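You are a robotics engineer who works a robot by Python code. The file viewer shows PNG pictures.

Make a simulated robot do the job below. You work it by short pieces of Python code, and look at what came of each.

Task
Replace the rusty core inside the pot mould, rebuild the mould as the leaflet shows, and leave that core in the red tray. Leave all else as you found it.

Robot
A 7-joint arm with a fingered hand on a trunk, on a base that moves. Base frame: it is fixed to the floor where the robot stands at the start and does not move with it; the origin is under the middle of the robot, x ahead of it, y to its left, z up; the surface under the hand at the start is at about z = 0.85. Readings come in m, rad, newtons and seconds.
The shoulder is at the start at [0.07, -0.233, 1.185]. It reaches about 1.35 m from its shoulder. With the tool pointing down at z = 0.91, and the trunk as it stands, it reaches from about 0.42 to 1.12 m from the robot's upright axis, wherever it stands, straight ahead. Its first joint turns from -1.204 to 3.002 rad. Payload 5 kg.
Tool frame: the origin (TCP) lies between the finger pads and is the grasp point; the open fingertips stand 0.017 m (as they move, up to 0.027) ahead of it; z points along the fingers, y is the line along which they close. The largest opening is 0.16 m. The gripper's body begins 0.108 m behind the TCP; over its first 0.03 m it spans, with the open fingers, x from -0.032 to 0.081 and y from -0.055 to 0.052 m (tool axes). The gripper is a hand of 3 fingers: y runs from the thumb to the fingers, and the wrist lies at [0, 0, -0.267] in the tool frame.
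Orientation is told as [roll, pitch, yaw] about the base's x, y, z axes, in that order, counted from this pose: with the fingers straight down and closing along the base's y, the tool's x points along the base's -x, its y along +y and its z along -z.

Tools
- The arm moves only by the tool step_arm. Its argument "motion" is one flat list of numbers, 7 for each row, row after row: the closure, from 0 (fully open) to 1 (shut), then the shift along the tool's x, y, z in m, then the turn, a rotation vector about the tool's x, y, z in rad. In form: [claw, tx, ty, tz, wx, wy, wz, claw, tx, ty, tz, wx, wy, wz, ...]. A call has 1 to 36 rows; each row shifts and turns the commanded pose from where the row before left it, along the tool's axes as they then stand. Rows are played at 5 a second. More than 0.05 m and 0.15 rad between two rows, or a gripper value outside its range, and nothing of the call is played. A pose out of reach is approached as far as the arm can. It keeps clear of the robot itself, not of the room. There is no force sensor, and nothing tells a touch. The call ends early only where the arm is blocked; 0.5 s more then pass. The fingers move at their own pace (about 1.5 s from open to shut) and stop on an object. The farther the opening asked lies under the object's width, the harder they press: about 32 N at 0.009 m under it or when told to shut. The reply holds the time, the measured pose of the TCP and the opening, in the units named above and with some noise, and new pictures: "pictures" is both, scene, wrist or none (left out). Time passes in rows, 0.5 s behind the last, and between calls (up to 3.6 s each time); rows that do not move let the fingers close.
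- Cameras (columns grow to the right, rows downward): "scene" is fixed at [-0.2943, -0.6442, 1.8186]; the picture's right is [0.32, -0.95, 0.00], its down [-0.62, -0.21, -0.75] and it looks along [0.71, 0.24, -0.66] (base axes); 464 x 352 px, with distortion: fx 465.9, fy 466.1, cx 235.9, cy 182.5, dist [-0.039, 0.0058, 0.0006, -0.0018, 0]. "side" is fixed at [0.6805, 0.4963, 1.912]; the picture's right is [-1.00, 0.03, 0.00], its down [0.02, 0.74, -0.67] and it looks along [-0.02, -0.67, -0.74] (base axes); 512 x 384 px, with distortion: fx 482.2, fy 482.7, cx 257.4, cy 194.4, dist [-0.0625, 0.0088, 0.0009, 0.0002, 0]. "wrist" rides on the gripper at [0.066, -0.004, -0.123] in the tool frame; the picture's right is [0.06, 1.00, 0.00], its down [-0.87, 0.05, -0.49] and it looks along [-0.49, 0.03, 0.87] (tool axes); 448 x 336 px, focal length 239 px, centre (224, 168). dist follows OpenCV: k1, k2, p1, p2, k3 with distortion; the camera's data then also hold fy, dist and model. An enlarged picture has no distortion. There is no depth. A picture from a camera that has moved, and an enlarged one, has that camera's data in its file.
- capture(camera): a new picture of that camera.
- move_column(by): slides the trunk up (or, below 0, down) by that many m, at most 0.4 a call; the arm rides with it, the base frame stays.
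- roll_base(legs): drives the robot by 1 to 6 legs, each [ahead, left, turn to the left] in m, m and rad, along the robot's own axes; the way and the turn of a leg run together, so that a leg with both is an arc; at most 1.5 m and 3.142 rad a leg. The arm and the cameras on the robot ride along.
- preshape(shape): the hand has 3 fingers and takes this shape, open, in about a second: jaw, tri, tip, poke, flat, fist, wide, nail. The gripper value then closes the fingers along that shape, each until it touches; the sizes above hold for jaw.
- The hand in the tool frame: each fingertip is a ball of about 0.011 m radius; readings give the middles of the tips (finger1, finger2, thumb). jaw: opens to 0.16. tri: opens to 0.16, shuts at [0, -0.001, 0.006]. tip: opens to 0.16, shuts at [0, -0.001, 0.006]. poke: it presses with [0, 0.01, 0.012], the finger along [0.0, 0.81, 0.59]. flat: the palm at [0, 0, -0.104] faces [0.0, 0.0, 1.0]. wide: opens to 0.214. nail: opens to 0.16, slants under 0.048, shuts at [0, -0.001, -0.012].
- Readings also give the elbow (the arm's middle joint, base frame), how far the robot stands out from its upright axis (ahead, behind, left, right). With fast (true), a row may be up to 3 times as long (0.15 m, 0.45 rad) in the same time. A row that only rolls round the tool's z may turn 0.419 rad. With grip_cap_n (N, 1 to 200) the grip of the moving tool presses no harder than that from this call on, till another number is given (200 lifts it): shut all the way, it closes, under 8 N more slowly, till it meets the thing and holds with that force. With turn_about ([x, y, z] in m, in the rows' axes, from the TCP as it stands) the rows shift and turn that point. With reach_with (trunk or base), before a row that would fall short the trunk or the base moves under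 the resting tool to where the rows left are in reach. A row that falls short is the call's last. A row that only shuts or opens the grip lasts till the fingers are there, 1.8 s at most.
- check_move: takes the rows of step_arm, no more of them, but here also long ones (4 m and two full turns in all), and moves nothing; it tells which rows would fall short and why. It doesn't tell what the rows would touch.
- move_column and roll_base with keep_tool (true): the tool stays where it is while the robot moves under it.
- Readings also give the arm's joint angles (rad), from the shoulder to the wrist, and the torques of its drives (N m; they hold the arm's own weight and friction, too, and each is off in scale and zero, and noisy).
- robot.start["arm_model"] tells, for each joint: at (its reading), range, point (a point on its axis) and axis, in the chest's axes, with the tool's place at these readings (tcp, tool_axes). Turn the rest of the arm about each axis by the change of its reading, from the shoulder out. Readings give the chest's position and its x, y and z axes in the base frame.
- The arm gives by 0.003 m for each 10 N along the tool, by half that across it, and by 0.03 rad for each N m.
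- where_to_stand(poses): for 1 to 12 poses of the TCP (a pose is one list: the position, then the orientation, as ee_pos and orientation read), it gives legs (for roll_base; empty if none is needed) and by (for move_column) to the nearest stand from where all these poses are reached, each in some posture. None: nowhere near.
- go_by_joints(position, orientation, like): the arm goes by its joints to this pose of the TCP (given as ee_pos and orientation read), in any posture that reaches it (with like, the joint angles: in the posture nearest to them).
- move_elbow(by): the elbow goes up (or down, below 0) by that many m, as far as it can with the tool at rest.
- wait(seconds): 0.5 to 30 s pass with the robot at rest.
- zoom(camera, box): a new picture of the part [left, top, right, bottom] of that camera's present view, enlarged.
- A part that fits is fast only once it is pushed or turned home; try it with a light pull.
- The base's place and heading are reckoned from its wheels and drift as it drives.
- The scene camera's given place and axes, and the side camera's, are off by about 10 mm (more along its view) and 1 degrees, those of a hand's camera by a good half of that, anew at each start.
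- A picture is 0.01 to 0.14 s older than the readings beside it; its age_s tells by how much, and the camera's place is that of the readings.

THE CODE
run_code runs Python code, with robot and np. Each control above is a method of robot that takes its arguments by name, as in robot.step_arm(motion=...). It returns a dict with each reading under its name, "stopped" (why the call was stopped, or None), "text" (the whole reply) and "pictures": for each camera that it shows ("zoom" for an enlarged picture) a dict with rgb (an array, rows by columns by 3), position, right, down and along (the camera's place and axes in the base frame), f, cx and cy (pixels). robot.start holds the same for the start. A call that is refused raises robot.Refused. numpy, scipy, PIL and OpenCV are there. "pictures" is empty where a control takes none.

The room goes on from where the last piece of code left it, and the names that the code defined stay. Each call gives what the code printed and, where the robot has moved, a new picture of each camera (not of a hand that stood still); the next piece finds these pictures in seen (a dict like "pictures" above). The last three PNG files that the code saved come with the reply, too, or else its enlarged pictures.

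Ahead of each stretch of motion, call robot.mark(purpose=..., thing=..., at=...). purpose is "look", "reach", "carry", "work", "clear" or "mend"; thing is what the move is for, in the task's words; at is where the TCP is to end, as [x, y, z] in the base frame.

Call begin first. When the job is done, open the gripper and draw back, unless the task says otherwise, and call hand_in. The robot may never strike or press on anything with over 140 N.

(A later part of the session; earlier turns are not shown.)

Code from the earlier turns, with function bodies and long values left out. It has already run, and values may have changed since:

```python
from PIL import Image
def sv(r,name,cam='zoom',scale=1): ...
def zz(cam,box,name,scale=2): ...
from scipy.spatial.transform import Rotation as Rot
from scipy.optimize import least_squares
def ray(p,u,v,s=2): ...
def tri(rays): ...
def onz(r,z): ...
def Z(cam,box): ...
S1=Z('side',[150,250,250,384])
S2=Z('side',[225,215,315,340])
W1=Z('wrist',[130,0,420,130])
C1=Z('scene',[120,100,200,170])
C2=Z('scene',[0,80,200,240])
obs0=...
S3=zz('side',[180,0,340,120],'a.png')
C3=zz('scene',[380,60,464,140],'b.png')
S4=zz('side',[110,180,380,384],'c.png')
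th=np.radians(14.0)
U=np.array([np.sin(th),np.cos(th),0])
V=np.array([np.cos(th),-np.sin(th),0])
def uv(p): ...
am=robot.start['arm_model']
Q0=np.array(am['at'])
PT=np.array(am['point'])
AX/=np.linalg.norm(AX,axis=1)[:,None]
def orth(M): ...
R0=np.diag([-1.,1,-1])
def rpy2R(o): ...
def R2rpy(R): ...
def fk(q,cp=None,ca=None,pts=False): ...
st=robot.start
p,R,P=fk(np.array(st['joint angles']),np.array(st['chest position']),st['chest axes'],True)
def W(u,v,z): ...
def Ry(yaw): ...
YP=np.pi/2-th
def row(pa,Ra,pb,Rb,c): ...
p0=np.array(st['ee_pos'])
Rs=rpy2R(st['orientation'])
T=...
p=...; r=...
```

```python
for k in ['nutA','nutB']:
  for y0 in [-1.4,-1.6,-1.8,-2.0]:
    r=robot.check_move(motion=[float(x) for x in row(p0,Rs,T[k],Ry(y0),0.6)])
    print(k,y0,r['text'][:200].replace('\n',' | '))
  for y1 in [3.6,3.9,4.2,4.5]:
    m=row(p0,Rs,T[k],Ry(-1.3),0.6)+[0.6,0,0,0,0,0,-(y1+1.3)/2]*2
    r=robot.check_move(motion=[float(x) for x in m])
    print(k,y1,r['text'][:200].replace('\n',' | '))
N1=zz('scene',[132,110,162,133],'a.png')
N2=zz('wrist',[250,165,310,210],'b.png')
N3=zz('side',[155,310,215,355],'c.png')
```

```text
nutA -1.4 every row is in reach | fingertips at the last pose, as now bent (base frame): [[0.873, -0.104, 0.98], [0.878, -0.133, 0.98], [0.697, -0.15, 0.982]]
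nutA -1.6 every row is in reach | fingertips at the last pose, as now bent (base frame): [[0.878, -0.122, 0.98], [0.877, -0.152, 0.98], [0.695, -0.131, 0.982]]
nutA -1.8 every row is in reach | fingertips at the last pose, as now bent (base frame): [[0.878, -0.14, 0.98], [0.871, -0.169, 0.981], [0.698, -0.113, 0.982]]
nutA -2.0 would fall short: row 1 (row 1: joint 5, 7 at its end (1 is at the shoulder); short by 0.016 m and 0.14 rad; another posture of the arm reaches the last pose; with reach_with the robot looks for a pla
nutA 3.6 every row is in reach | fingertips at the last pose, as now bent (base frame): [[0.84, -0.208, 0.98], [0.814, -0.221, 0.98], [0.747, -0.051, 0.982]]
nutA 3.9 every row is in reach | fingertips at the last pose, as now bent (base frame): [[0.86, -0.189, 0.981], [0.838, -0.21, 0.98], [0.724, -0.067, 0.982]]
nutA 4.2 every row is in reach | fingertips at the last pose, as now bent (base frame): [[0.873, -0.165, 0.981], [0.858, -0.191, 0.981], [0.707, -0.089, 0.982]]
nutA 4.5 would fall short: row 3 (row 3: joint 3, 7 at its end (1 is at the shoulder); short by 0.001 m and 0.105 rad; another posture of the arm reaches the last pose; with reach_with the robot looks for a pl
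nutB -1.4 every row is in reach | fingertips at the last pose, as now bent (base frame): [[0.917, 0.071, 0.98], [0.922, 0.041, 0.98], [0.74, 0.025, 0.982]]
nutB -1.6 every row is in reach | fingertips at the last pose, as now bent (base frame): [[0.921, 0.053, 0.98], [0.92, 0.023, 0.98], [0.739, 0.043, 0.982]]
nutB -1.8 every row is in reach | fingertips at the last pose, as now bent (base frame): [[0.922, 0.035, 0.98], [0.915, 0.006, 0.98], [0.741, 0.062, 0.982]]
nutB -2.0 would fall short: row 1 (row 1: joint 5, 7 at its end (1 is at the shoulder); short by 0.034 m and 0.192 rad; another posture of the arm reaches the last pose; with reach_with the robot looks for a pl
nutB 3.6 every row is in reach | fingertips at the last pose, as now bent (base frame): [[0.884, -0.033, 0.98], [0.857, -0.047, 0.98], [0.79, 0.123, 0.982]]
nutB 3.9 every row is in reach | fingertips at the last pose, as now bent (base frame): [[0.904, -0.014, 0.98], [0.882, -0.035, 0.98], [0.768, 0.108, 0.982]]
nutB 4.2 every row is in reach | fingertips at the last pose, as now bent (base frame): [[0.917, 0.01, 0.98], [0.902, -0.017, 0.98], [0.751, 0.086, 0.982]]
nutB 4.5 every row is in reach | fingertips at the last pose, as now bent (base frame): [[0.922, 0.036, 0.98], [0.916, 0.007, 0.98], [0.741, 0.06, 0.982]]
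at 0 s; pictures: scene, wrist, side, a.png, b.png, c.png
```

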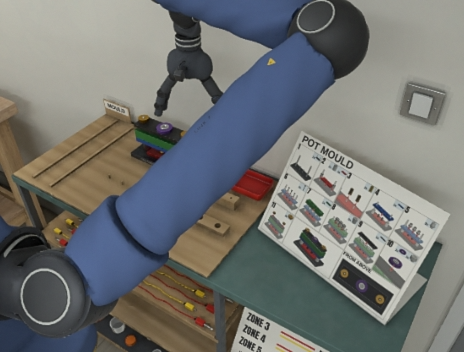

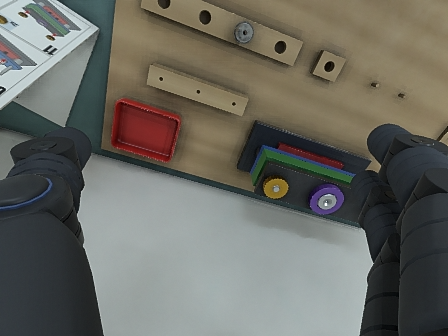

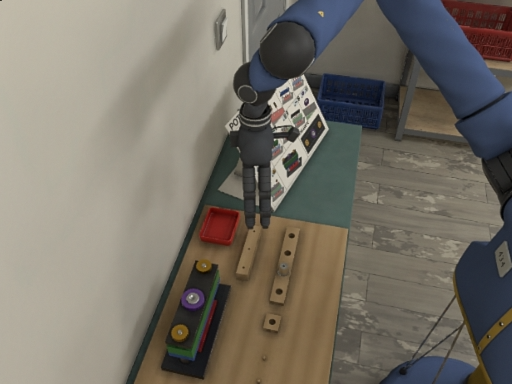

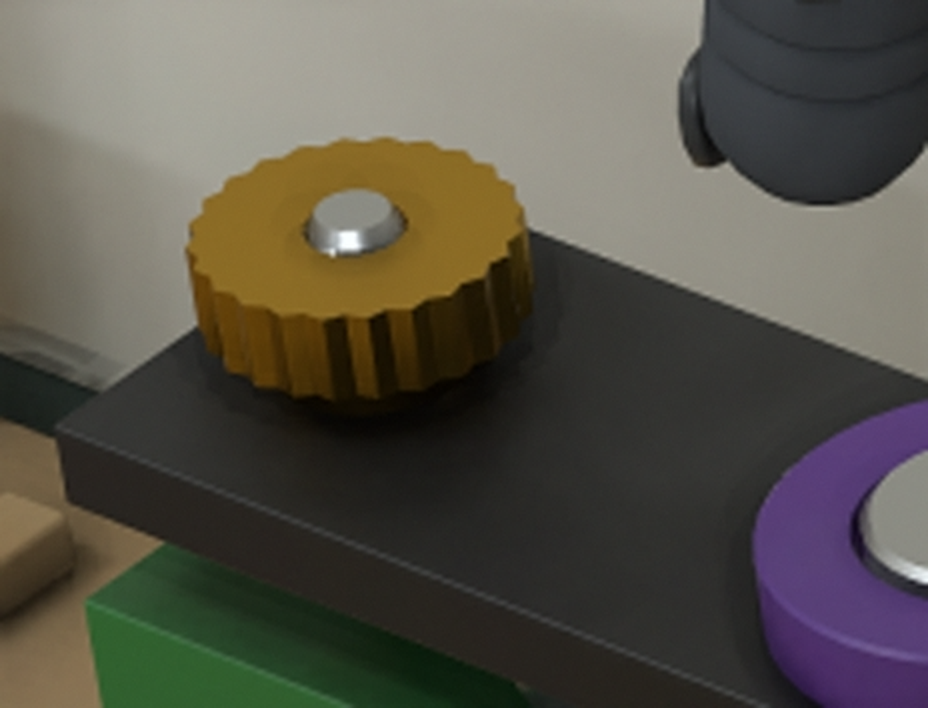

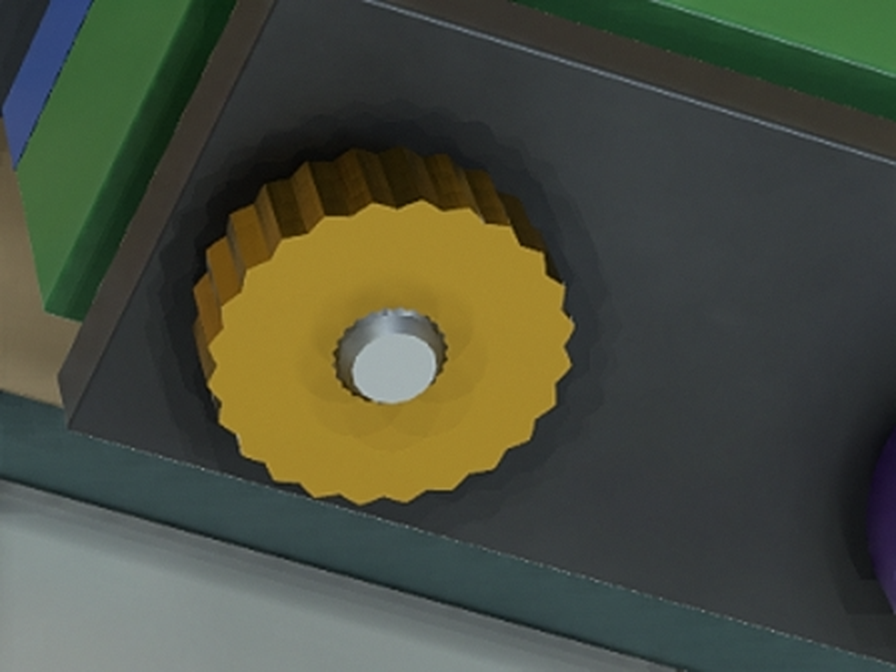

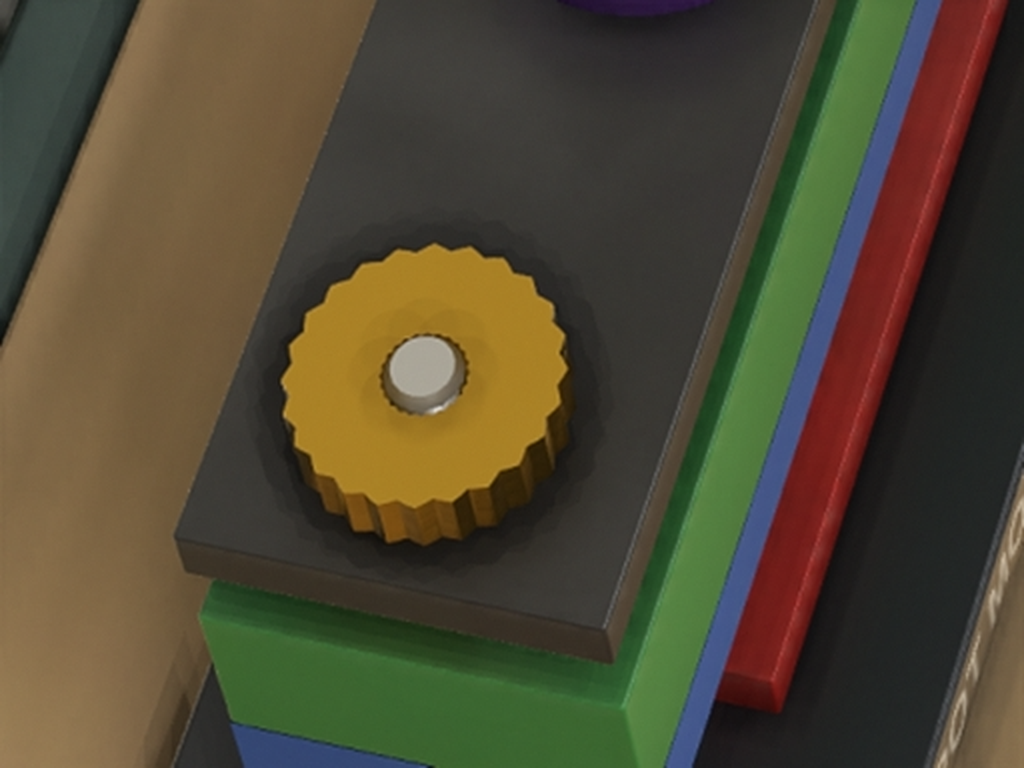

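```python
class Cmd: pass
C=Cmd();C.p=np.array(st['ee_pos']);C.R=rpy2R(st['orientation']);C.c=0.0;C.yaw=0.0;C.tilt=np.array(st['orientation'][:2]+[0.0]) if isinstance(st['orientation'],list) else np.array([*st['orientation'][:2],0.0])
LOG=[]
def RY(yaw,tilt=(0,0,0)): return Rot.from_rotvec(np.array(tilt,float)).as_matrix()@Ry(yaw)
def gap2c(g): return float(np.clip(1-g/0.16,0,1))
def play(poses,show=True,**kw):
    # poses: list of (p,yaw,tilt,c)
    r=None
    for i in range(0,len(poses),36):
        m=[];p,R=C.p,C.R
        for (pb,yb,tb,cb) in poses[i:i+36]:
            Rb=RY(yb,tb);m+=row(p,R,pb,Rb,cb);p,R=pb,Rb
        r=robot.step_arm(motion=[float(x) for x in m],**kw)
        C.p,C.R,C.c,C.yaw,C.tilt=np.array(pb,float),Rb,cb,yb,np.array(tb,float)
        C.r=r;LOG.append({k:v for k,v in r.items() if k!='pictures'}|{'cmd':(C.p.copy(),C.R.copy(),cb,yb)})
        if r['stopped']: print('STOPPED',r['stopped'],r['text']);break
    if show: rep()
    return r
def rep(r=None):
    r=r or C.r
    p=np.array(r['ee_pos']);R=rpy2R(r['orientation'])
    print('t',r['time'],'pos',p,'uvz',uv(p),'err mm',np.round((p-C.p)*1000,1),'rot err',np.round(Rot.from_matrix(R@C.R.T).as_rotvec(),4),'gap',r['finger_gap'])
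    print('  tips',r['fingertips'],'\n  q',r['joint angles'],'tq',r['joint torques'],'chest z',r['chest position'])
def seg(p=None,yaw=None,c=None,tilt=None,v=0.04,w=0.14,n=None,ease=True,start=None):
    pa,ya,ta,ca=start or (C.p,C.yaw,C.tilt,C.c)
    pb=pa if p is None else np.array(p,float);yb=ya if yaw is None else yaw;cb=ca if c is None else c;tb=ta if tilt is None else np.array(tilt,float)
    k=1.25 if ease else 1
    n=n or max(1,int(np.ceil(k*max(np.linalg.norm(pb-pa)/v,abs(yb-ya)/w))))
    out=[]
    for i in range(1,n+1):
        s=i/n
        if ease: # trapezoid, 20% ramps
            s=(s*s/(2*.2*.8) if s<.2 else (1-(1-s)**2/(2*.2*.8) if s>.8 else (s-.1)/.8))
        out.append((pa+(pb-pa)*s,ya+(yb-ya)*s,ta+(tb-ta)*s,ca+(cb-ca)*s))
    return out
def mark(pur,thing,at): robot.mark(purpose=pur,thing=thing,at=[float(x) for x in at])
def proj(pic,X,s=1):
    d=np.array(X)-pic['position']
    z=d@pic['along'];u=pic['f']*(d@pic['right'])/z+pic['cx'];v=pic.get('fy',pic['f'])*(d@pic['down'])/z+pic['cy']
    return np.array([(u+.5)*s-.5,(v+.5)*s-.5])
mark('reach','right-hand nut of the pot mould',[0.786,-0.135,0.98])
r=play(seg([0.786,-0.135,1.05],yaw=-1.65,c=gap2c(0.058),tilt=(0,0,0)))
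print(r['text'])
WA=zz('wrist',[112,84,336,252],'a.png')
WAf=zz('wrist',[0,0,448,336],'b.png')
```

```text
t 4.2 pos [ 0.7849 -0.1334  1.0519] uvz [0.0604 0.7939 1.0519] err mm [-1.1  1.6  1.9] rot err [ 0.0018 -0.0031  0.005 ] gap 0.058
  tips [[0.015, 0.0387, 0.0059], [-0.0158, 0.0388, 0.0053], [-0.0001, -0.0403, 0.0051]] 
  q [2.217, 0.464, -2.077, 1.714, -1.302, 0.532, 2.822] tq [49.04, -1.66, 14.89, -7.68, -0.03, -0.12, 0.17] chest z [0.006, -0.0034, 1.1835]
time: 4.2
ee_pos: [0.7849, -0.1334, 1.0519]
orientation: [0.003, 0.002, -1.645]
finger_gap: 0.058
shape: jaw
fingertips: [[0.015, 0.0387, 0.0059], [-0.0158, 0.0388, 0.0053], [-0.0001, -0.0403, 0.0051]]
joint angles: [2.217, 0.464, -2.077, 1.714, -1.302, 0.532, 2.822]
joint torques: [49.04, -1.66, 14.89, -7.68, -0.03, -0.12, 0.17]
elbow: [0.4948, -0.4564, 1.482]
joints allow a turn about the tool's z of: [0.175, -5.934]
trunk travel left (down, up): [-0.575, 0.365]
robot x, y, heading: [0.0016, 0.004, 0.002]
stands out: [0.869, 0.28, 0.28, 0.555]
chest position: [0.006, -0.0034, 1.1835]
chest axes: [[1.0, 0.0, -0.0046], [0.0, 1.0, 0.0032], [0.0046, -0.0032, 1.0]]
at 4 s; pictures: scene, wrist, side, a.png, b.png
```

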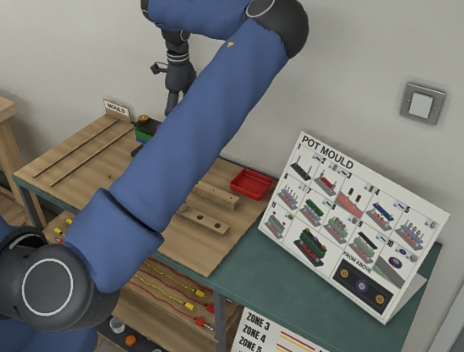

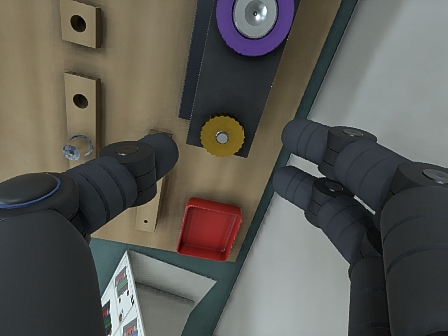

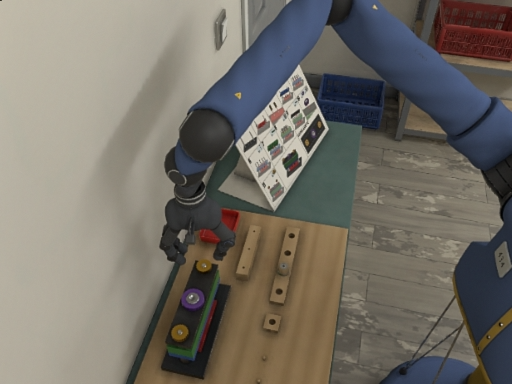

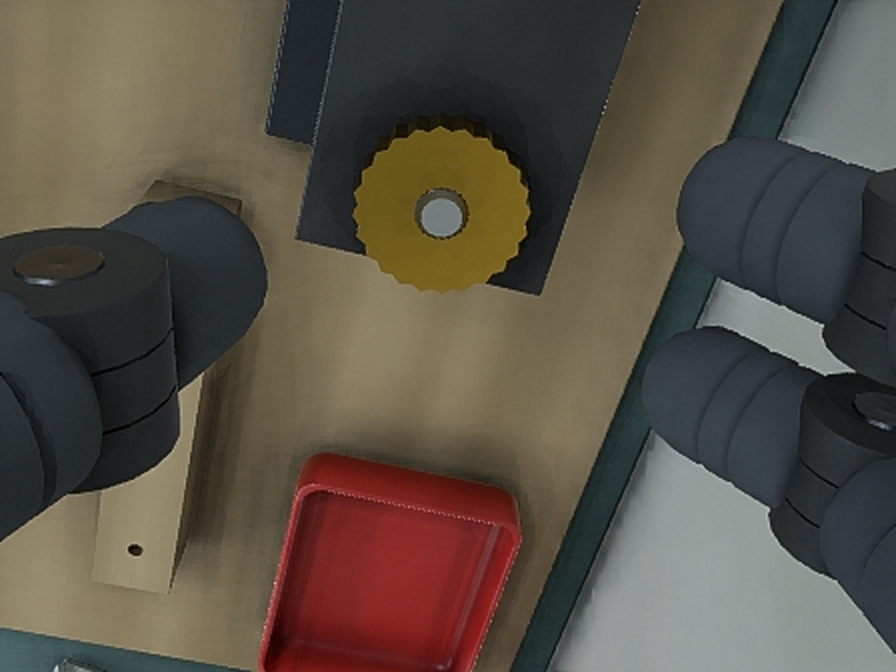

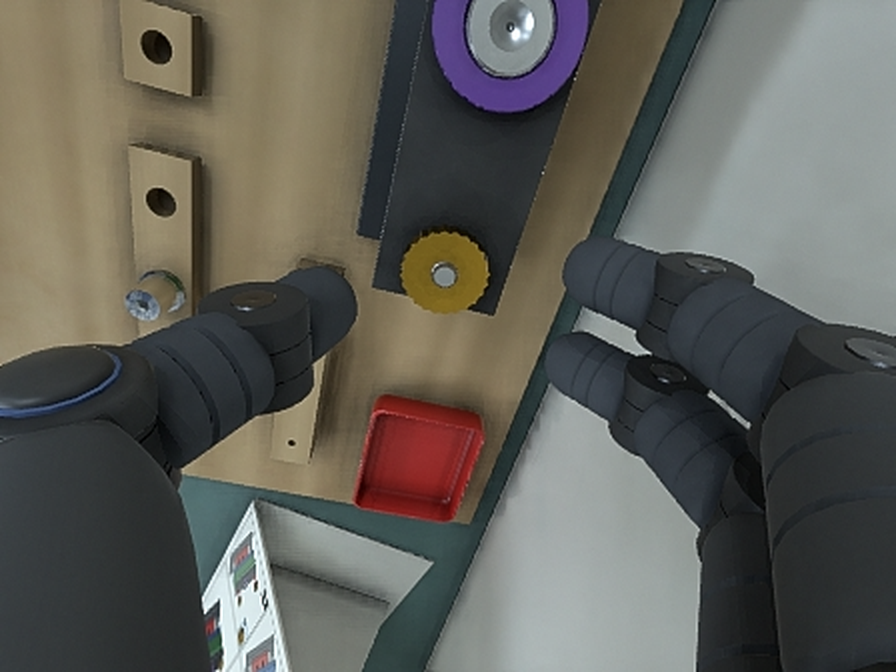

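```python
from PIL import ImageDraw
from scipy.ndimage import map_coordinates,gaussian_filter
def toolpose(r): return np.array(r['ee_pos']),rpy2R(r['orientation'])
def camT(pic): return np.array(pic['position']),orth(np.array([pic['right'],pic['down'],pic['along']]).T)
p,R=toolpose(C.r);cpos,cR=camT(WA)
print(R.T@(cpos-p),R.T@cR)
p,R=toolpose(st);cpos,cR=camT(W1)
print(R.T@(cpos-p),R.T@cR)
def show(pic,name,curves=(),pts=(),s=2):
    im=Image.fromarray(pic['rgb'].astype(np.uint8)).resize((pic['rgb'].shape[1]*s,pic['rgb'].shape[0]*s),Image.LANCZOS);d=ImageDraw.Draw(im)
    for cv in curves:
        for X in cv:
            q=proj(pic,X,s);d.point(tuple(q),fill=(255,0,255));d.point((q[0]+1,q[1]),fill=(255,0,255))
    for X in pts:
        q=proj(pic,X,s);d.line([q[0]-6,q[1],q[0]+6,q[1]],fill=(255,0,0));d.line([q[0],q[1]-6,q[0],q[1]+6],fill=(255,0,0))
    if name: im.save(name)
    return im
def circ(c,r,n=60,a=np.array([1.,0,0]),b=np.array([0,1.,0])):
    t=np.linspace(0,2*np.pi,n,endpoint=False);return np.array(c)+r*(np.outer(np.cos(t),a)+np.outer(np.sin(t),b))
def ballc(pic,c,r=0.011):
    d=c-pic['position'];d/=np.linalg.norm(d);a=np.cross(d,[0,0,1.]);a/=np.linalg.norm(a);return circ(c,r,60,a,np.cross(d,a))
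p,R=toolpose(C.r)
tips=[p+R@np.array(t) for t in C.r['fingertips']]
WA2=Z('wrist',[130,70,350,235])
show(WA2,'a.png',[ballc(WA2,t) for t in tips],tips)
WA3=zz('wrist',[180,105,260,165],'b.png')
WA4=zz('wrist',[170,0,310,105],'c.png')
WA5=Z('wrist',[40,0,160,90]);WA6=Z('wrist',[40,80,160,170]);WA7=Z('wrist',[120,180,260,285])
```

```text
[ 0.0663 -0.0029 -0.1232] [[ 0.061  -0.8703 -0.4887]
 [ 0.9981  0.0543  0.0278]
 [ 0.0023 -0.4895  0.872 ]]
[ 0.0664 -0.0034 -0.1241] [[ 0.0613 -0.8699 -0.4895]
 [ 0.9981  0.053   0.0308]
 [-0.0009 -0.4904  0.8715]]
at 4 s; pictures: a.png, b.png, c.png
```

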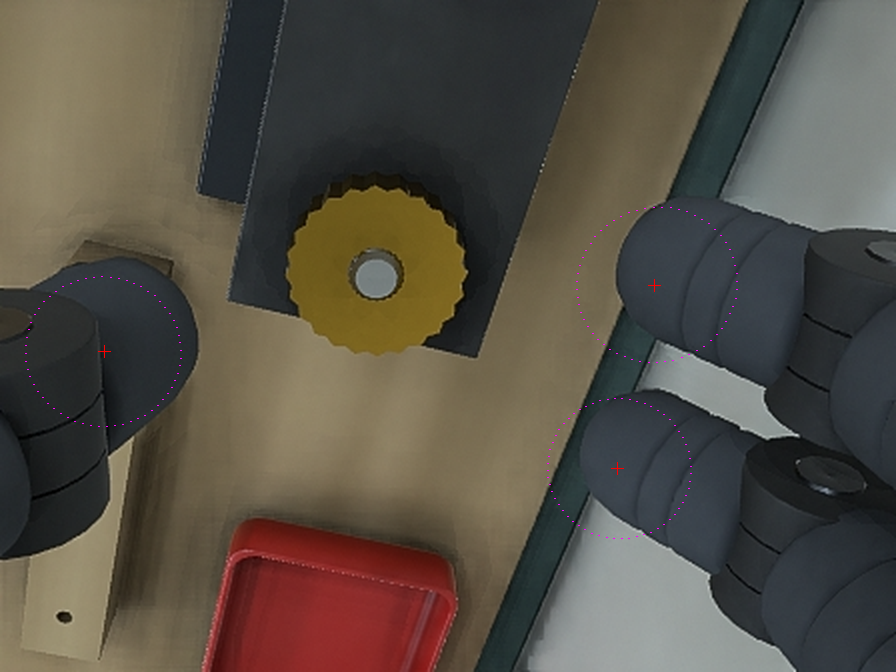

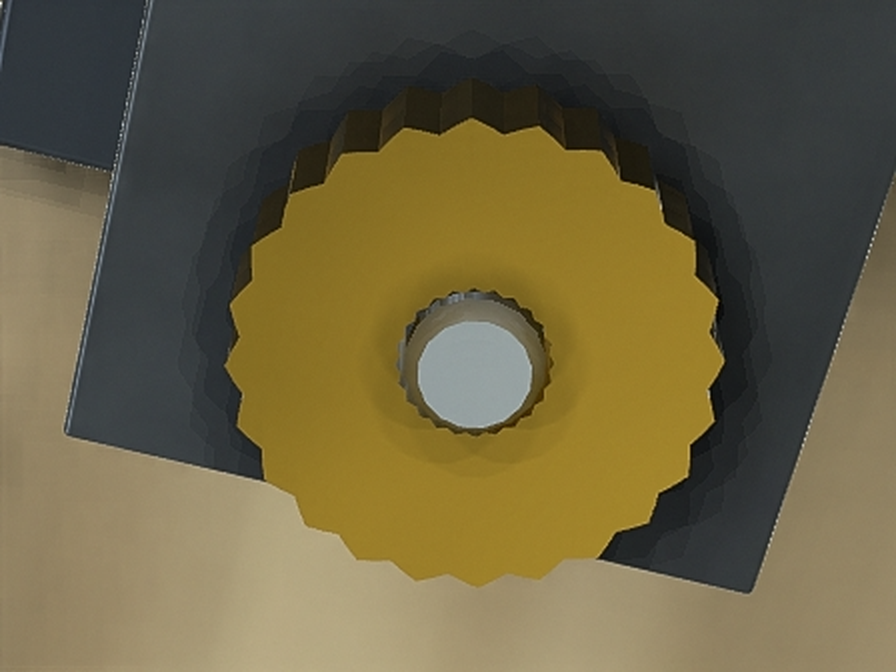

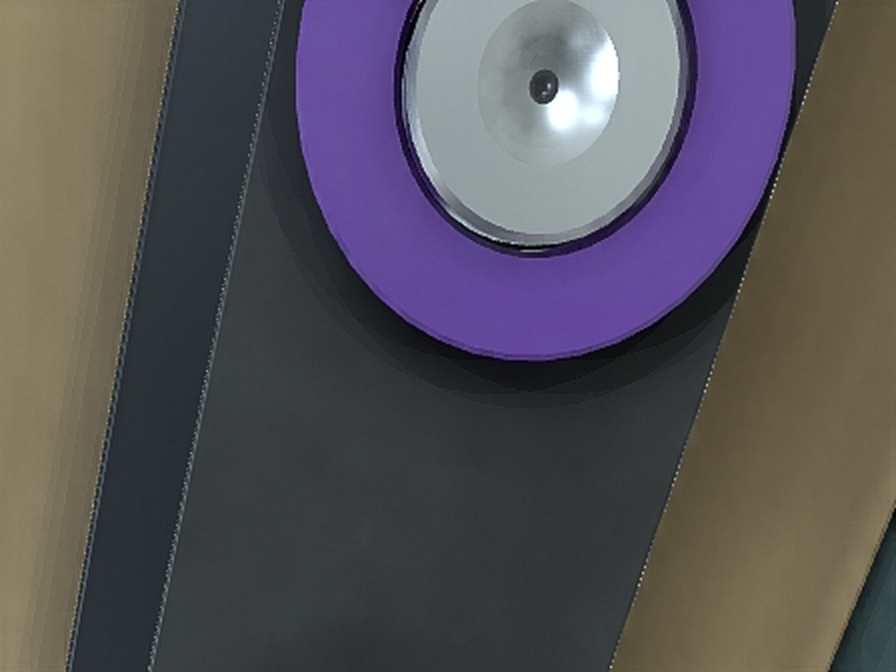

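```python
VIEW={}  # name -> dict(kind,pos,R,tool)
OBS=[]   # (view, point, xn, yn, sigma_rad)
TOBS=[]  # (view, point in tool, xn, yn, sigma)
def addview(name,pic,kind='wrist',r=None):
    pos,R=camT(pic);VIEW[name]=dict(kind=kind,pos=pos,R=R,tool=toolpose(r) if r is not None else None)
def nrm(pic,u,v,s=2):
    return ((u+.5)/s-.5-pic['cx'])/pic['f'],((v+.5)/s-.5-pic['cy'])/pic['f']
def ob(view,pic,name,u,v,sig=1.0,s=2):
    global OBS
    OBS=[o for o in OBS if not(o[0]==view and o[1]==name)]
    OBS.append((view,name,*nrm(pic,u,v,s),np.hypot(sig/s/pic['f'],0.0002)))
addview('w0',W1,r=st);addview('w1',WA,r=C.r);addview('side',S1,'side');addview('scene',C1,'scene')
for k,v in obs0.items():
    for pic,a,b in v:
        vw='w0' if pic is W1 else ('side' if pic is S1 or pic is S2 else 'scene')
        if k!='sprue': ob(vw,pic,k,a,b,1.2)
ob('w0',N2,'studA',394,368);ob('w0',N2,'topFA',69,430,3);ob('side',S1,'topFA',489,59,1.5)
ob('side',N3,'studB',422,366);ob('scene',N1,'studB',353,210,2);ob('side',N3,'topNB',608,628,3);ob('scene',N1,'topNB',57,428,3);ob('side',N3,'topFB',177,538,3)
for n,a,b in [('block',156,46),('rack4',160,201),('newcore',141,303)]: ob('w1',WAf,n,a,b,1.2)
ob('w1',WA,'baseNA',266,133,1.5);ob('w1',WA,'pin1',135,549);ob('w1',WA3,'studA',475,375);ob('w1',WA3,'topNA',65,434,3);ob('w1',WA3,'topFA',751,594,3)
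for t,(a,b) in zip(C.r['fingertips'],[(686,266),(644,453),(120,335)]): TOBS.append(('w1',np.array(t),*nrm(WA2,a,b),6/2/WA2['f']))
PRI=[]
def nominal():
    ts=[];Rs=[]
    for v in VIEW.values():
        if v['kind']=='wrist' and v['tool'] is not None:
            p,R=v['tool'];ts.append(R.T@(v['pos']-p));Rs.append(R.T@v['R'])
    return np.mean(ts,0),orth(np.mean(Rs,0))
class Sol: pass
B=Sol();B.X={}
def apply(pos,R,d): return pos+R@d[:3],R@Rot.from_rotvec(d[3:]).as_matrix()
def BA(verbose=True,sp=0.0004,sr=0.0015):
    names=[n for n in dict.fromkeys(o[1] for o in OBS) if sum(o[1]==n for o in OBS)>=2]
    wv=[k for k,v in VIEW.items() if v['kind']=='wrist']
    tn,Rn=nominal()
    X0=[]
    for n in names:
        if n in B.X: X0.append(B.X[n]);continue
        rs=[]
        for o in OBS:
            if o[1]==n:
                v=VIEW[o[0]];d=v['R']@np.array([o[2],o[3],1]);rs.append((v['pos'],d/np.linalg.norm(d)))
        X0.append(tri(rs)[0])
    x0=np.concatenate([np.zeros(18+6*len(wv)),np.ravel(X0)]);off=18+6*len(wv);idx={n:i for i,n in enumerate(names)}
    use=[o for o in OBS if o[1] in idx]
    def cams(x):
        c={}
        for k,v in VIEW.items():
            if v['kind']=='wrist':
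                i=wv.index(k);d=x[18+6*i:24+6*i]
                # noise acts about the TCP
                Rt=v['R']@Rn.T;pt=v['pos']-Rt@tn
                Rt2=Rot.from_rotvec(d[3:]).as_matrix()@Rt;pt2=pt+d[:3]
                c[k]=apply(pt2+Rt2@tn,Rt2@Rn,x[:6])
            else: c[k]=apply(v['pos'],v['R'],x[6:12] if k=='side' else x[12:18])
        return c
    def res(x):
        c=cams(x);X=x[off:].reshape(-1,3);r=[]
        for o in use:
            p,R=c[o[0]];d=R.T@(X[idx[o[1]]]-p);r+=[(d[0]/d[2]-o[2])/o[4],(d[1]/d[2]-o[3])/o[4]]
        p,R=apply(tn,Rn,x[:6])
        for o in TOBS:
            d=R.T@(o[1]-p);r+=[(d[0]/d[2]-o[2])/o[4],(d[1]/d[2]-o[3])/o[4]]
        r+=list(x[:3]/0.004)+list(x[3:6]/0.008)
        for j in (6,12): r+=list(x[j:j+3]/np.array([.008,.008,.015]))+list(x[j+3:j+6]/0.015)
        for i in range(len(wv)): r+=list(x[18+6*i:21+6*i]/sp)+list(x[21+6*i:24+6*i]/sr)
        D={n:X[i] for n,i in idx.items()}
        for f in PRI: r+=list(np.atleast_1d(f(D)))
        return np.array(r)
    s=least_squares(res,x0,loss='soft_l1',f_scale=2.0,x_scale=0.001)
    x=s.x;B.x=x;B.he=x[:6];B.side=x[6:12];B.scene=x[12:18];B.cams=cams(x);B.X={n:x[off+3*i:off+3*i+3] for n,i in idx.items()};B.tn,B.Rn=tn,Rn
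    cov=np.linalg.inv(s.jac.T@s.jac);sd=np.sqrt(np.diag(cov));B.sd={n:sd[off+3*i:off+3*i+3] for n,i in idx.items()}
    if verbose:
        print('he',B.he,'sd',sd[:6]);print('side',B.side,'scene',B.scene)
        for n in names: print('%9s'%n,B.X[n],'uv',uv(B.X[n])[:2],'sd mm',np.round(B.sd[n]*1000,1))
        r=s.fun
        print('big',[(o[0],o[1],round(float(np.hypot(r[2*i],r[2*i+1])),1)) for i,o in enumerate(use) if np.hypot(r[2*i],r[2*i+1])>2.5])
        for i,k in enumerate(wv): print(k,np.round(x[18+6*i:24+6*i]*1000,1),end='; ')
        print()
def same_z(names,sig=0.0002):
    def f(D):
        z=np.array([D[n][2] for n in names if n in D]);return (z-z.mean())/sig if len(z) else []
    return f
PRI+=[same_z(['studA','studB']),same_z(['topNA','topNB','topFA','topFB']),same_z(['baseNA','baseNB']),same_z(['peg1','peg2']),same_z(['rack1','rack2','rack4']),same_z(['pin1','pin2','pin3'])]
BA()
```

```text
he [-0.0036  0.0026  0.0041  0.0033  0.005  -0.0058] sd [0.0007 0.0007 0.0015 0.0033 0.0026 0.0045]
side [ 0.0021 -0.0086 -0.002   0.0039  0.0003  0.0055] scene [-0.0005 -0.0048  0.0032  0.0031  0.0142  0.0071]
    studA [ 0.7817 -0.1412  1.0004] uv [0.0521 0.7926] sd mm [0.5 0.5 1.4]
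   baseNA [ 0.7244 -0.1626  0.8736] uv [0.0175 0.7423] sd mm [0.8 0.8 2.1]
   baseNB [0.7859 0.0681 0.8736] uv [0.2562 0.7461] sd mm [1.5 1.6 2.1]
     peg1 [0.6504 0.0277 0.8719] uv [0.1843 0.6244] sd mm [1.3 1.6 2. ]
     peg2 [0.6643 0.081  0.8718] uv [0.2393 0.625 ] sd mm [1.5 1.9 2. ]
    block [ 0.6271 -0.0591  0.8739] uv [0.0944 0.6228] sd mm [1.1 1.3 2. ]
    rack4 [ 0.6053 -0.1412  0.8738] uv [0.0094 0.6215] sd mm [1.1 1.1 2.2]
  newcore [ 0.59   -0.199   0.8996] uv [-0.0503  0.6206] sd mm [1.2 1.  2.1]
    rack2 [ 0.5747 -0.2574  0.8738] uv [-0.1108  0.6199] sd mm [1.3 1.1 2.2]
    rack1 [ 0.5606 -0.3155  0.8738] uv [-0.1705  0.6203] sd mm [1.6 1.2 2.2]
     pin1 [ 0.6613 -0.3217  0.8898] uv [-0.1522  0.7195] sd mm [1.1 1.  2.2]
     pin2 [ 0.6766 -0.2637  0.8898] uv [-0.0922  0.7203] sd mm [1.  0.9 2.2]
     pin3 [ 0.6922 -0.2055  0.8898] uv [-0.032   0.7214] sd mm [0.8 0.8 2.2]
    topNA [ 0.7497 -0.1537  0.9816] uv [0.0322 0.7646] sd mm [0.6 0.6 1.6]
    topFA [ 0.8035 -0.1674  0.9817] uv [0.032  0.8202] sd mm [0.6 0.6 1.6]
    studB [0.8254 0.0229 1.0004] uv [0.2219 0.7953] sd mm [1.3 1.3 1.5]
    topNB [0.8031 0.0489 0.9816] uv [0.2417 0.7674] sd mm [1.4 1.4 1.6]
big [('w0', 'baseNA', 3.0)]
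w0 [-0.1  0.1  0.   0.1  0.4 -0.7]; w1 [ 0.1 -0.1 -0.  -0.2 -0.   1.2];
at 4 s; pictures: none, as the robot has not moved
```

```python
def meas(r=None,pic=None):
    r=r or C.r
    return toolpose(r)
sA=B.X['studA'].copy()
yaw=-1.65
tgt=sA+Ry(yaw)@np.array([0,-0.0014,0]);tgt[2]=1.013
off=C.p-np.array(C.r['ee_pos'])
mark('reach','right-hand nut of the pot mould',[tgt[0],tgt[1],1.0])
r=play(seg(tgt+off,v=0.02))
W2=zz('wrist',[170,105,290,195],'a.png')
W2f=zz('wrist',[0,0,448,336],'b.png')
addview('w2',W2,r=r)
p,R=toolpose(C.r);cpos,cR=camT(W2)
print(R.T@(cpos-p),R.T@cR)
S=zz('side',[165,235,245,295],'c.png')
```

```text
t 5.2 pos [ 0.7804 -0.141   1.0143] uvz [0.052  0.7913 1.0143] err mm [-1.   1.7  3.2] rot err [ 0.0019 -0.0012  0.005 ] gap 0.058
  tips [[0.015, 0.0387, 0.0059], [-0.0158, 0.0388, 0.0053], [-0.0001, -0.0403, 0.0051]] 
  q [2.182, 0.482, -2.091, 1.751, -1.267, 0.483, 2.847] tq [49.81, -1.97, 16.07, -8.49, 0.29, 0.03, 0.07] chest z [0.0057, -0.0051, 1.1839]
[ 0.0682 -0.0021 -0.1225] [[ 0.0619 -0.8691 -0.4907]
 [ 0.9981  0.0545  0.0294]
 [ 0.0012 -0.4916  0.8708]]
at 5 s; pictures: scene, wrist, side, a.png, b.png, c.png
```

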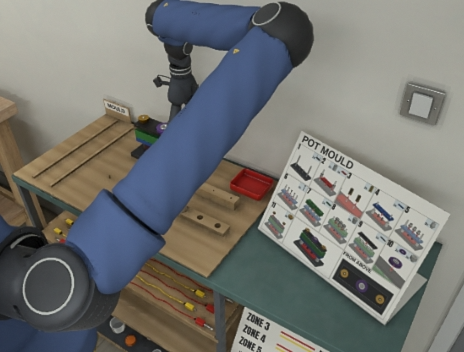

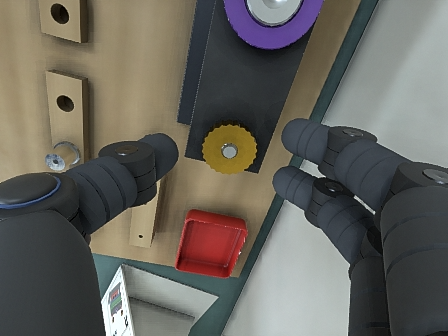

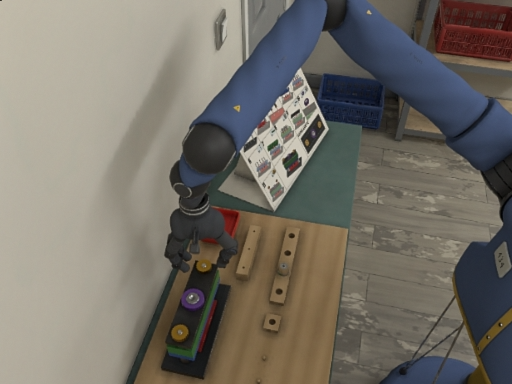

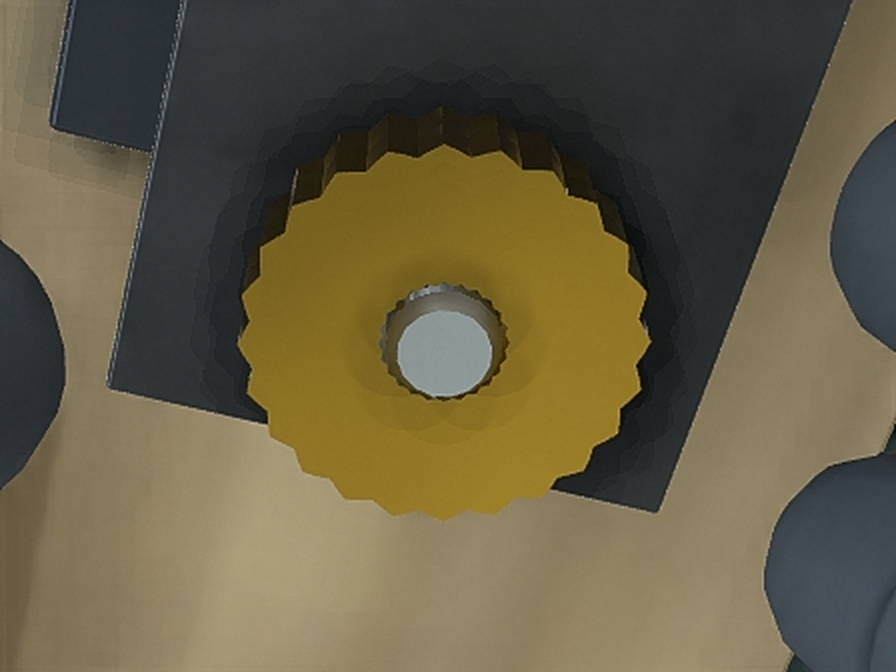

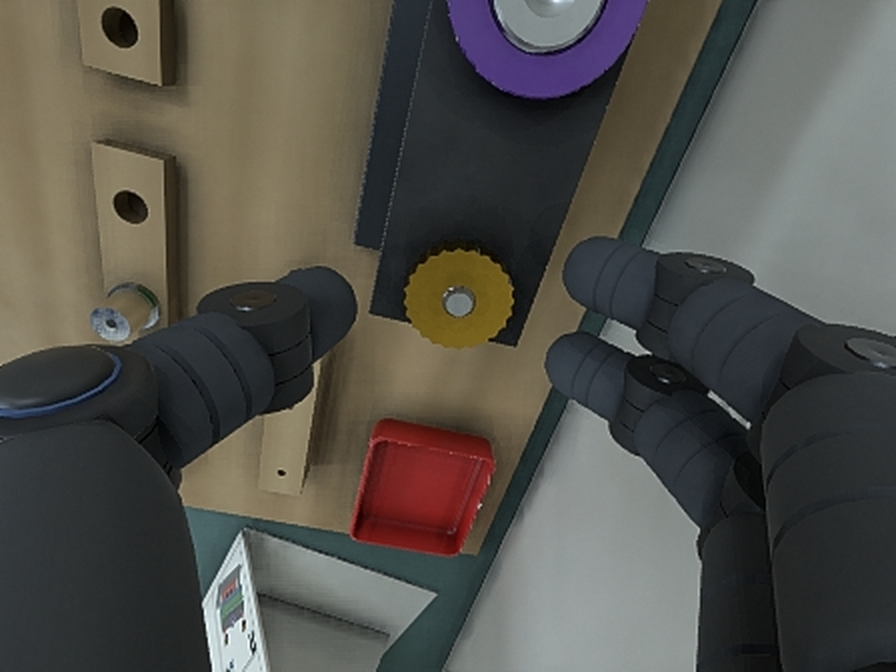

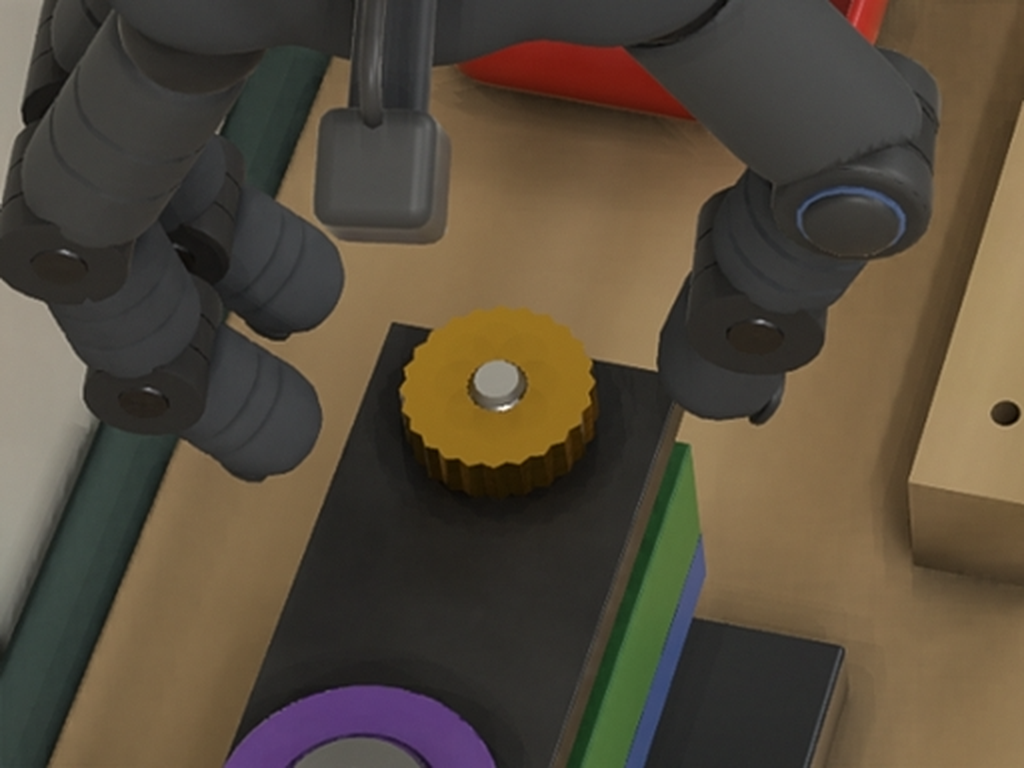

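```python
for n,a,b in [('studA',444.5,353),('topNA',108,386),('topFA',659,513),('baseNA',51,126)]: ob('w2',W2,n,a,b,1.5 if n=='studA' else 3)
for n,a,b in [('block',119,27),('rack4',130,207),('newcore',110,324),('pin1',281,473)]: ob('w2',W2f,n,a,b,1.2)
BA()
for k in ['w0','w1','w2']:
    p,R=VIEW[k]['tool'];print(k,R.T@(VIEW[k]['pos']-p))
print(robot.capture(camera='wrist')['pictures']['wrist']['position'],W2['position'],seen['wrist']['position'])
for L in LOG:
    pf,Rf=fk(np.array(L['joint angles']),np.array(L['chest position']),L['chest axes']);print(pf-np.array(L['ee_pos']),pf-L['cmd'][0])
for k,L in zip(['w1','w2'],LOG):
    v=VIEW[k];Rt=v['R']@B.Rn.T;pt=v['pos']-Rt@B.tn;print(k,'cam-derived tcp',pt,'minus cmd',pt-L['cmd'][0],Rot.from_matrix(Rt@L['cmd'][1].T).as_rotvec())
```

```text
he [-0.004   0.0034  0.0039  0.0044  0.0047 -0.0062] sd [0.0007 0.0007 0.0015 0.0031 0.0025 0.0045]
side [ 0.0021 -0.0089 -0.0026  0.0041  0.0001  0.0053] scene [-0.0004 -0.0052  0.0015  0.0031  0.0147  0.0062]
    studA [ 0.7819 -0.1416  1.0006] uv [0.0518 0.7929] sd mm [0.5 0.5 1.3]
   baseNA [ 0.7248 -0.1632  0.8735] uv [0.017  0.7427] sd mm [0.7 0.7 1.9]
   baseNB [0.7861 0.0677 0.8736] uv [0.2559 0.7464] sd mm [1.4 1.4 1.9]
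     peg1 [0.6505 0.0274 0.8719] uv [0.1839 0.6246] sd mm [1.3 1.5 1.9]
     peg2 [0.6644 0.0806 0.8718] uv [0.239  0.6252] sd mm [1.5 1.7 1.9]
    block [ 0.6273 -0.0595  0.8739] uv [0.094 0.623] sd mm [1.1 1.2 1.8]
    rack4 [ 0.6054 -0.1417  0.8739] uv [0.009  0.6217] sd mm [1. 1. 2.]
  newcore [ 0.5902 -0.1996  0.8997] uv [-0.0509  0.621 ] sd mm [1.1 1.  1.9]
    rack2 [ 0.5748 -0.258   0.8739] uv [-0.1113  0.6201] sd mm [1.2 1.1 2. ]
    rack1 [ 0.5607 -0.3162  0.8739] uv [-0.1711  0.6206] sd mm [1.5 1.2 2. ]
     pin1 [ 0.6615 -0.3223  0.89  ] uv [-0.1527  0.7198] sd mm [1.  0.9 2. ]
     pin2 [ 0.6768 -0.2642  0.89  ] uv [-0.0926  0.7206] sd mm [0.9 0.8 2. ]
     pin3 [ 0.6924 -0.206   0.89  ] uv [-0.0324  0.7217] sd mm [0.8 0.8 2. ]
    topNA [ 0.75   -0.154   0.9817] uv [0.032  0.7649] sd mm [0.6 0.5 1.4]
    topFA [ 0.8038 -0.1679  0.9819] uv [0.0316 0.8205] sd mm [0.5 0.6 1.4]
    studB [0.8256 0.0226 1.0006] uv [0.2217 0.7956] sd mm [1.3 1.2 1.4]
    topNB [0.8033 0.0486 0.9818] uv [0.2415 0.7677] sd mm [1.4 1.3 1.4]
big [('w0', 'baseNA', 3.2)]
w0 [-0.1  0.1 -0.  -0.   0.3 -0.7]; w1 [ 0.7 -0.1 -0.1 -0.8 -0.5  1.3]; w2 [-0.5 -0.   0.1  0.7  0.5 -0.1]; 
w0 [ 0.0664 -0.0034 -0.1241]
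w1 [ 0.0663 -0.0029 -0.1232]
w2 [ 0.0682 -0.0021 -0.1225]
[ 0.7832 -0.0731  1.1369] [ 0.7832 -0.0731  1.1369] [ 0.7832 -0.0731  1.1369]
[-0.0033  0.0039  0.0037] [-0.0044  0.0055  0.0056]
[-0.0038  0.0036  0.0036] [-0.0048  0.0053  0.0068]
w1 cam-derived tcp [ 0.7845 -0.1339  1.0517] minus cmd [-0.0015  0.0011  0.0017] [ 0.0029 -0.0017  0.0046]
w2 cam-derived tcp [ 0.7812 -0.14    1.0136] minus cmd [-0.0002  0.0027  0.0025] [ 0.0007 -0.0008  0.0055]
at 5 s; pictures: none, as the robot has not moved
```

```python
def tool_of(view):
    pos,R=B.cams[view];t,Rn=apply(B.tn,B.Rn,B.he)
    Rt=R@Rn.T;return pos-Rt@t,Rt
pt,Rt=tool_of('w2');print('tool',pt,'stud in tool',Rt.T@(B.X['studA']-pt),'cmd offset',C.p-pt)
OFF=C.p-pt   # commanded minus true
ROFF=np.array([-0.0018,0.0017,0])
sA=B.X['studA'].copy()
tgt=sA+Ry(yaw)@np.array([0,-0.0014,0]);tgt[2]=1.0008
P=seg(tgt+OFF,c=gap2c(0.046),tilt=ROFF,n=3)
P+=[(P[-1][0],P[-1][1],P[-1][2],1.0)]
r=play(P)
W3=zz('wrist',[170,105,290,195],'a.png')
addview('w3',W3,r=r)
S=zz('side',[165,235,245,295],'c.png')
```

```text
tool [ 0.7807 -0.14    1.0137] stud in tool [-0.0015  0.0013  0.0131] cmd offset [ 0.0007 -0.0026 -0.0026]
t 7.3 pos [ 0.781  -0.1428  1.0013] uvz [0.0504 0.7923 1.0013] err mm [-0.2  1.3  3.1] rot err [ 0.0037 -0.0028  0.005 ] gap 0.0236
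  tips [[0.0151, 0.0205, 0.0057], [-0.0145, 0.0212, 0.0064], [-0.0003, -0.0235, 0.005]] 
  q [2.173, 0.485, -2.105, 1.759, -1.246, 0.468, 2.855] tq [50.44, -0.76, 15.57, -8.95, 0.4, -0.41, 0.21] chest z [0.0052, -0.005, 1.1843]
at 7 s; pictures: scene, wrist, side, a.png, c.png
```

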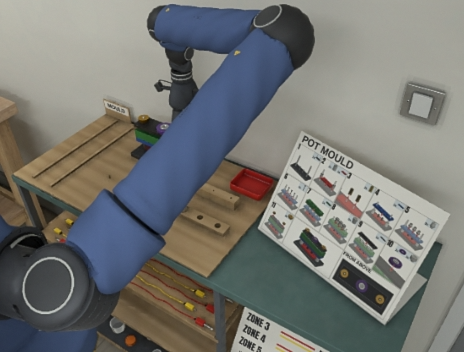

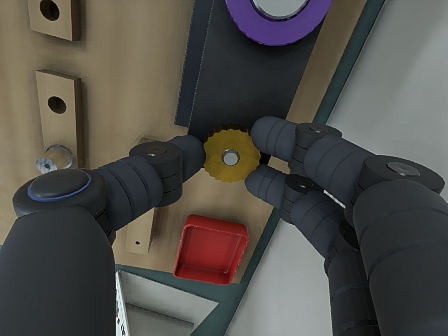

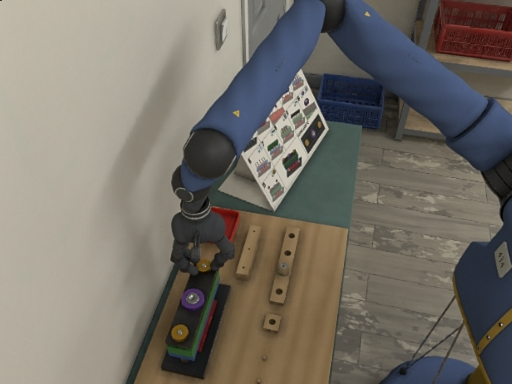

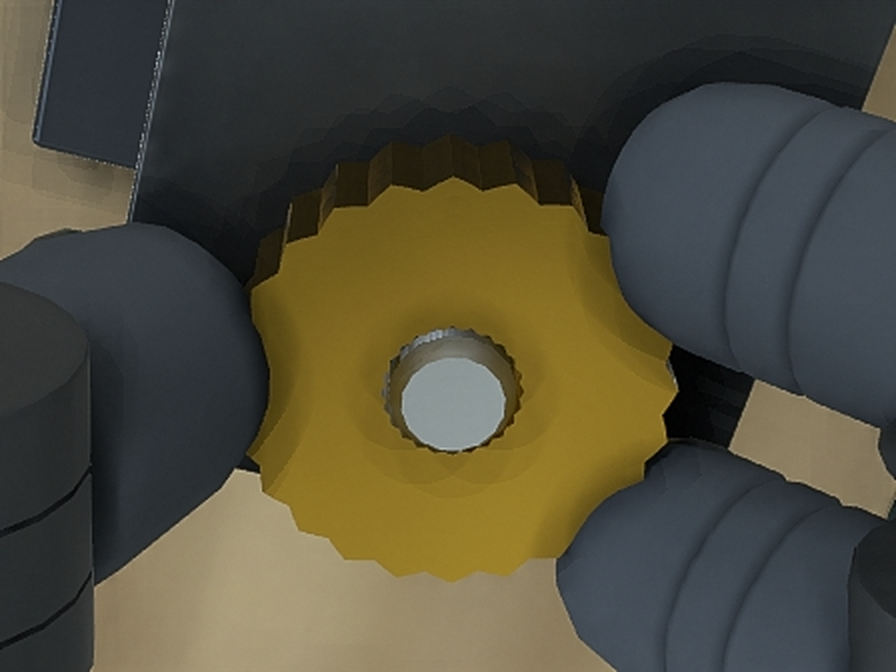

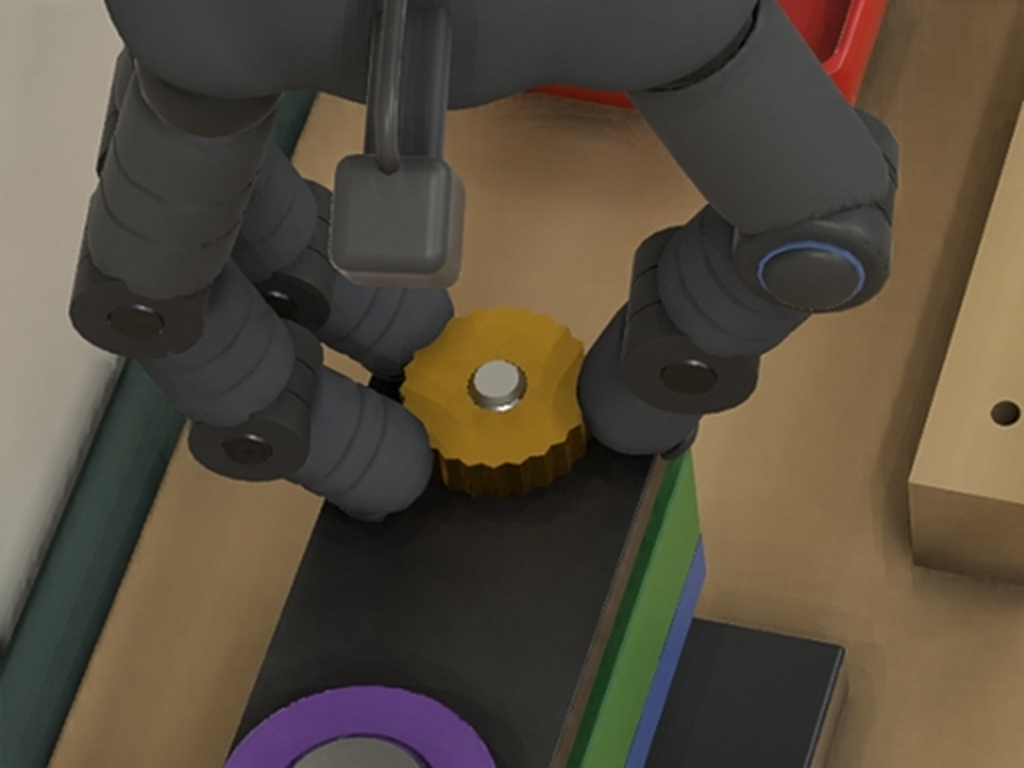

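```python
def screw(dyaw,dz=0.0,o=(0,0.0012,0),step=0.40,c=None,start=None):
    pa,ya,ta,ca=start or (C.p,C.yaw,C.tilt,C.c)
    o=np.array(o);ctr=pa+Ry(ya)@o
    n=max(1,int(np.ceil(abs(dyaw)/step)));out=[]
    if n>=3:
        n+=1;w=np.ones(n);w[0]=w[-1]=0.5;S=np.cumsum(w)/w.sum()
    else: S=np.arange(1,n+1)/n
    for s in S:
        y=ya+dyaw*s;out.append((ctr+np.array([0,0,dz*s])-Ry(y)@o,y,ta,ca if c is None else c))
    return out
ob('w3',W3,'studA',453.5,404,1.5);ob('w3',W3,'baseNA',35,142,3)
mark('work','right-hand nut of the pot mould',C.p)
try:
    r=play(screw(1.9,0.0005))
except robot.Refused as e: print('refused',e)
W4=zz('wrist',[170,105,290,195],'a.png')
W4f=zz('wrist',[0,0,448,336],'b.png')
addview('w4',W4,r=C.r)
S=zz('side',[165,235,245,295],'c.png')
```

```text
t 8.9 pos [ 0.7819 -0.1447  0.9997] uvz [0.0488 0.7937 0.9997] err mm [-0.8  0.7  1. ] rot err [ 0.0055 -0.0039  0.003 ] gap 0.0237
  tips [[0.0151, 0.0205, 0.0057], [-0.0145, 0.0212, 0.0064], [0.0, -0.0236, 0.0039]] 
  q [2.251, 0.442, -2.236, 1.772, -1.121, 0.522, 0.991] tq [47.54, -0.71, 12.87, -7.18, -1.0, 0.61, 0.2] chest z [0.0067, -0.0044, 1.1847]
at 9 s; pictures: scene, wrist, side, a.png, b.png, c.png
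```

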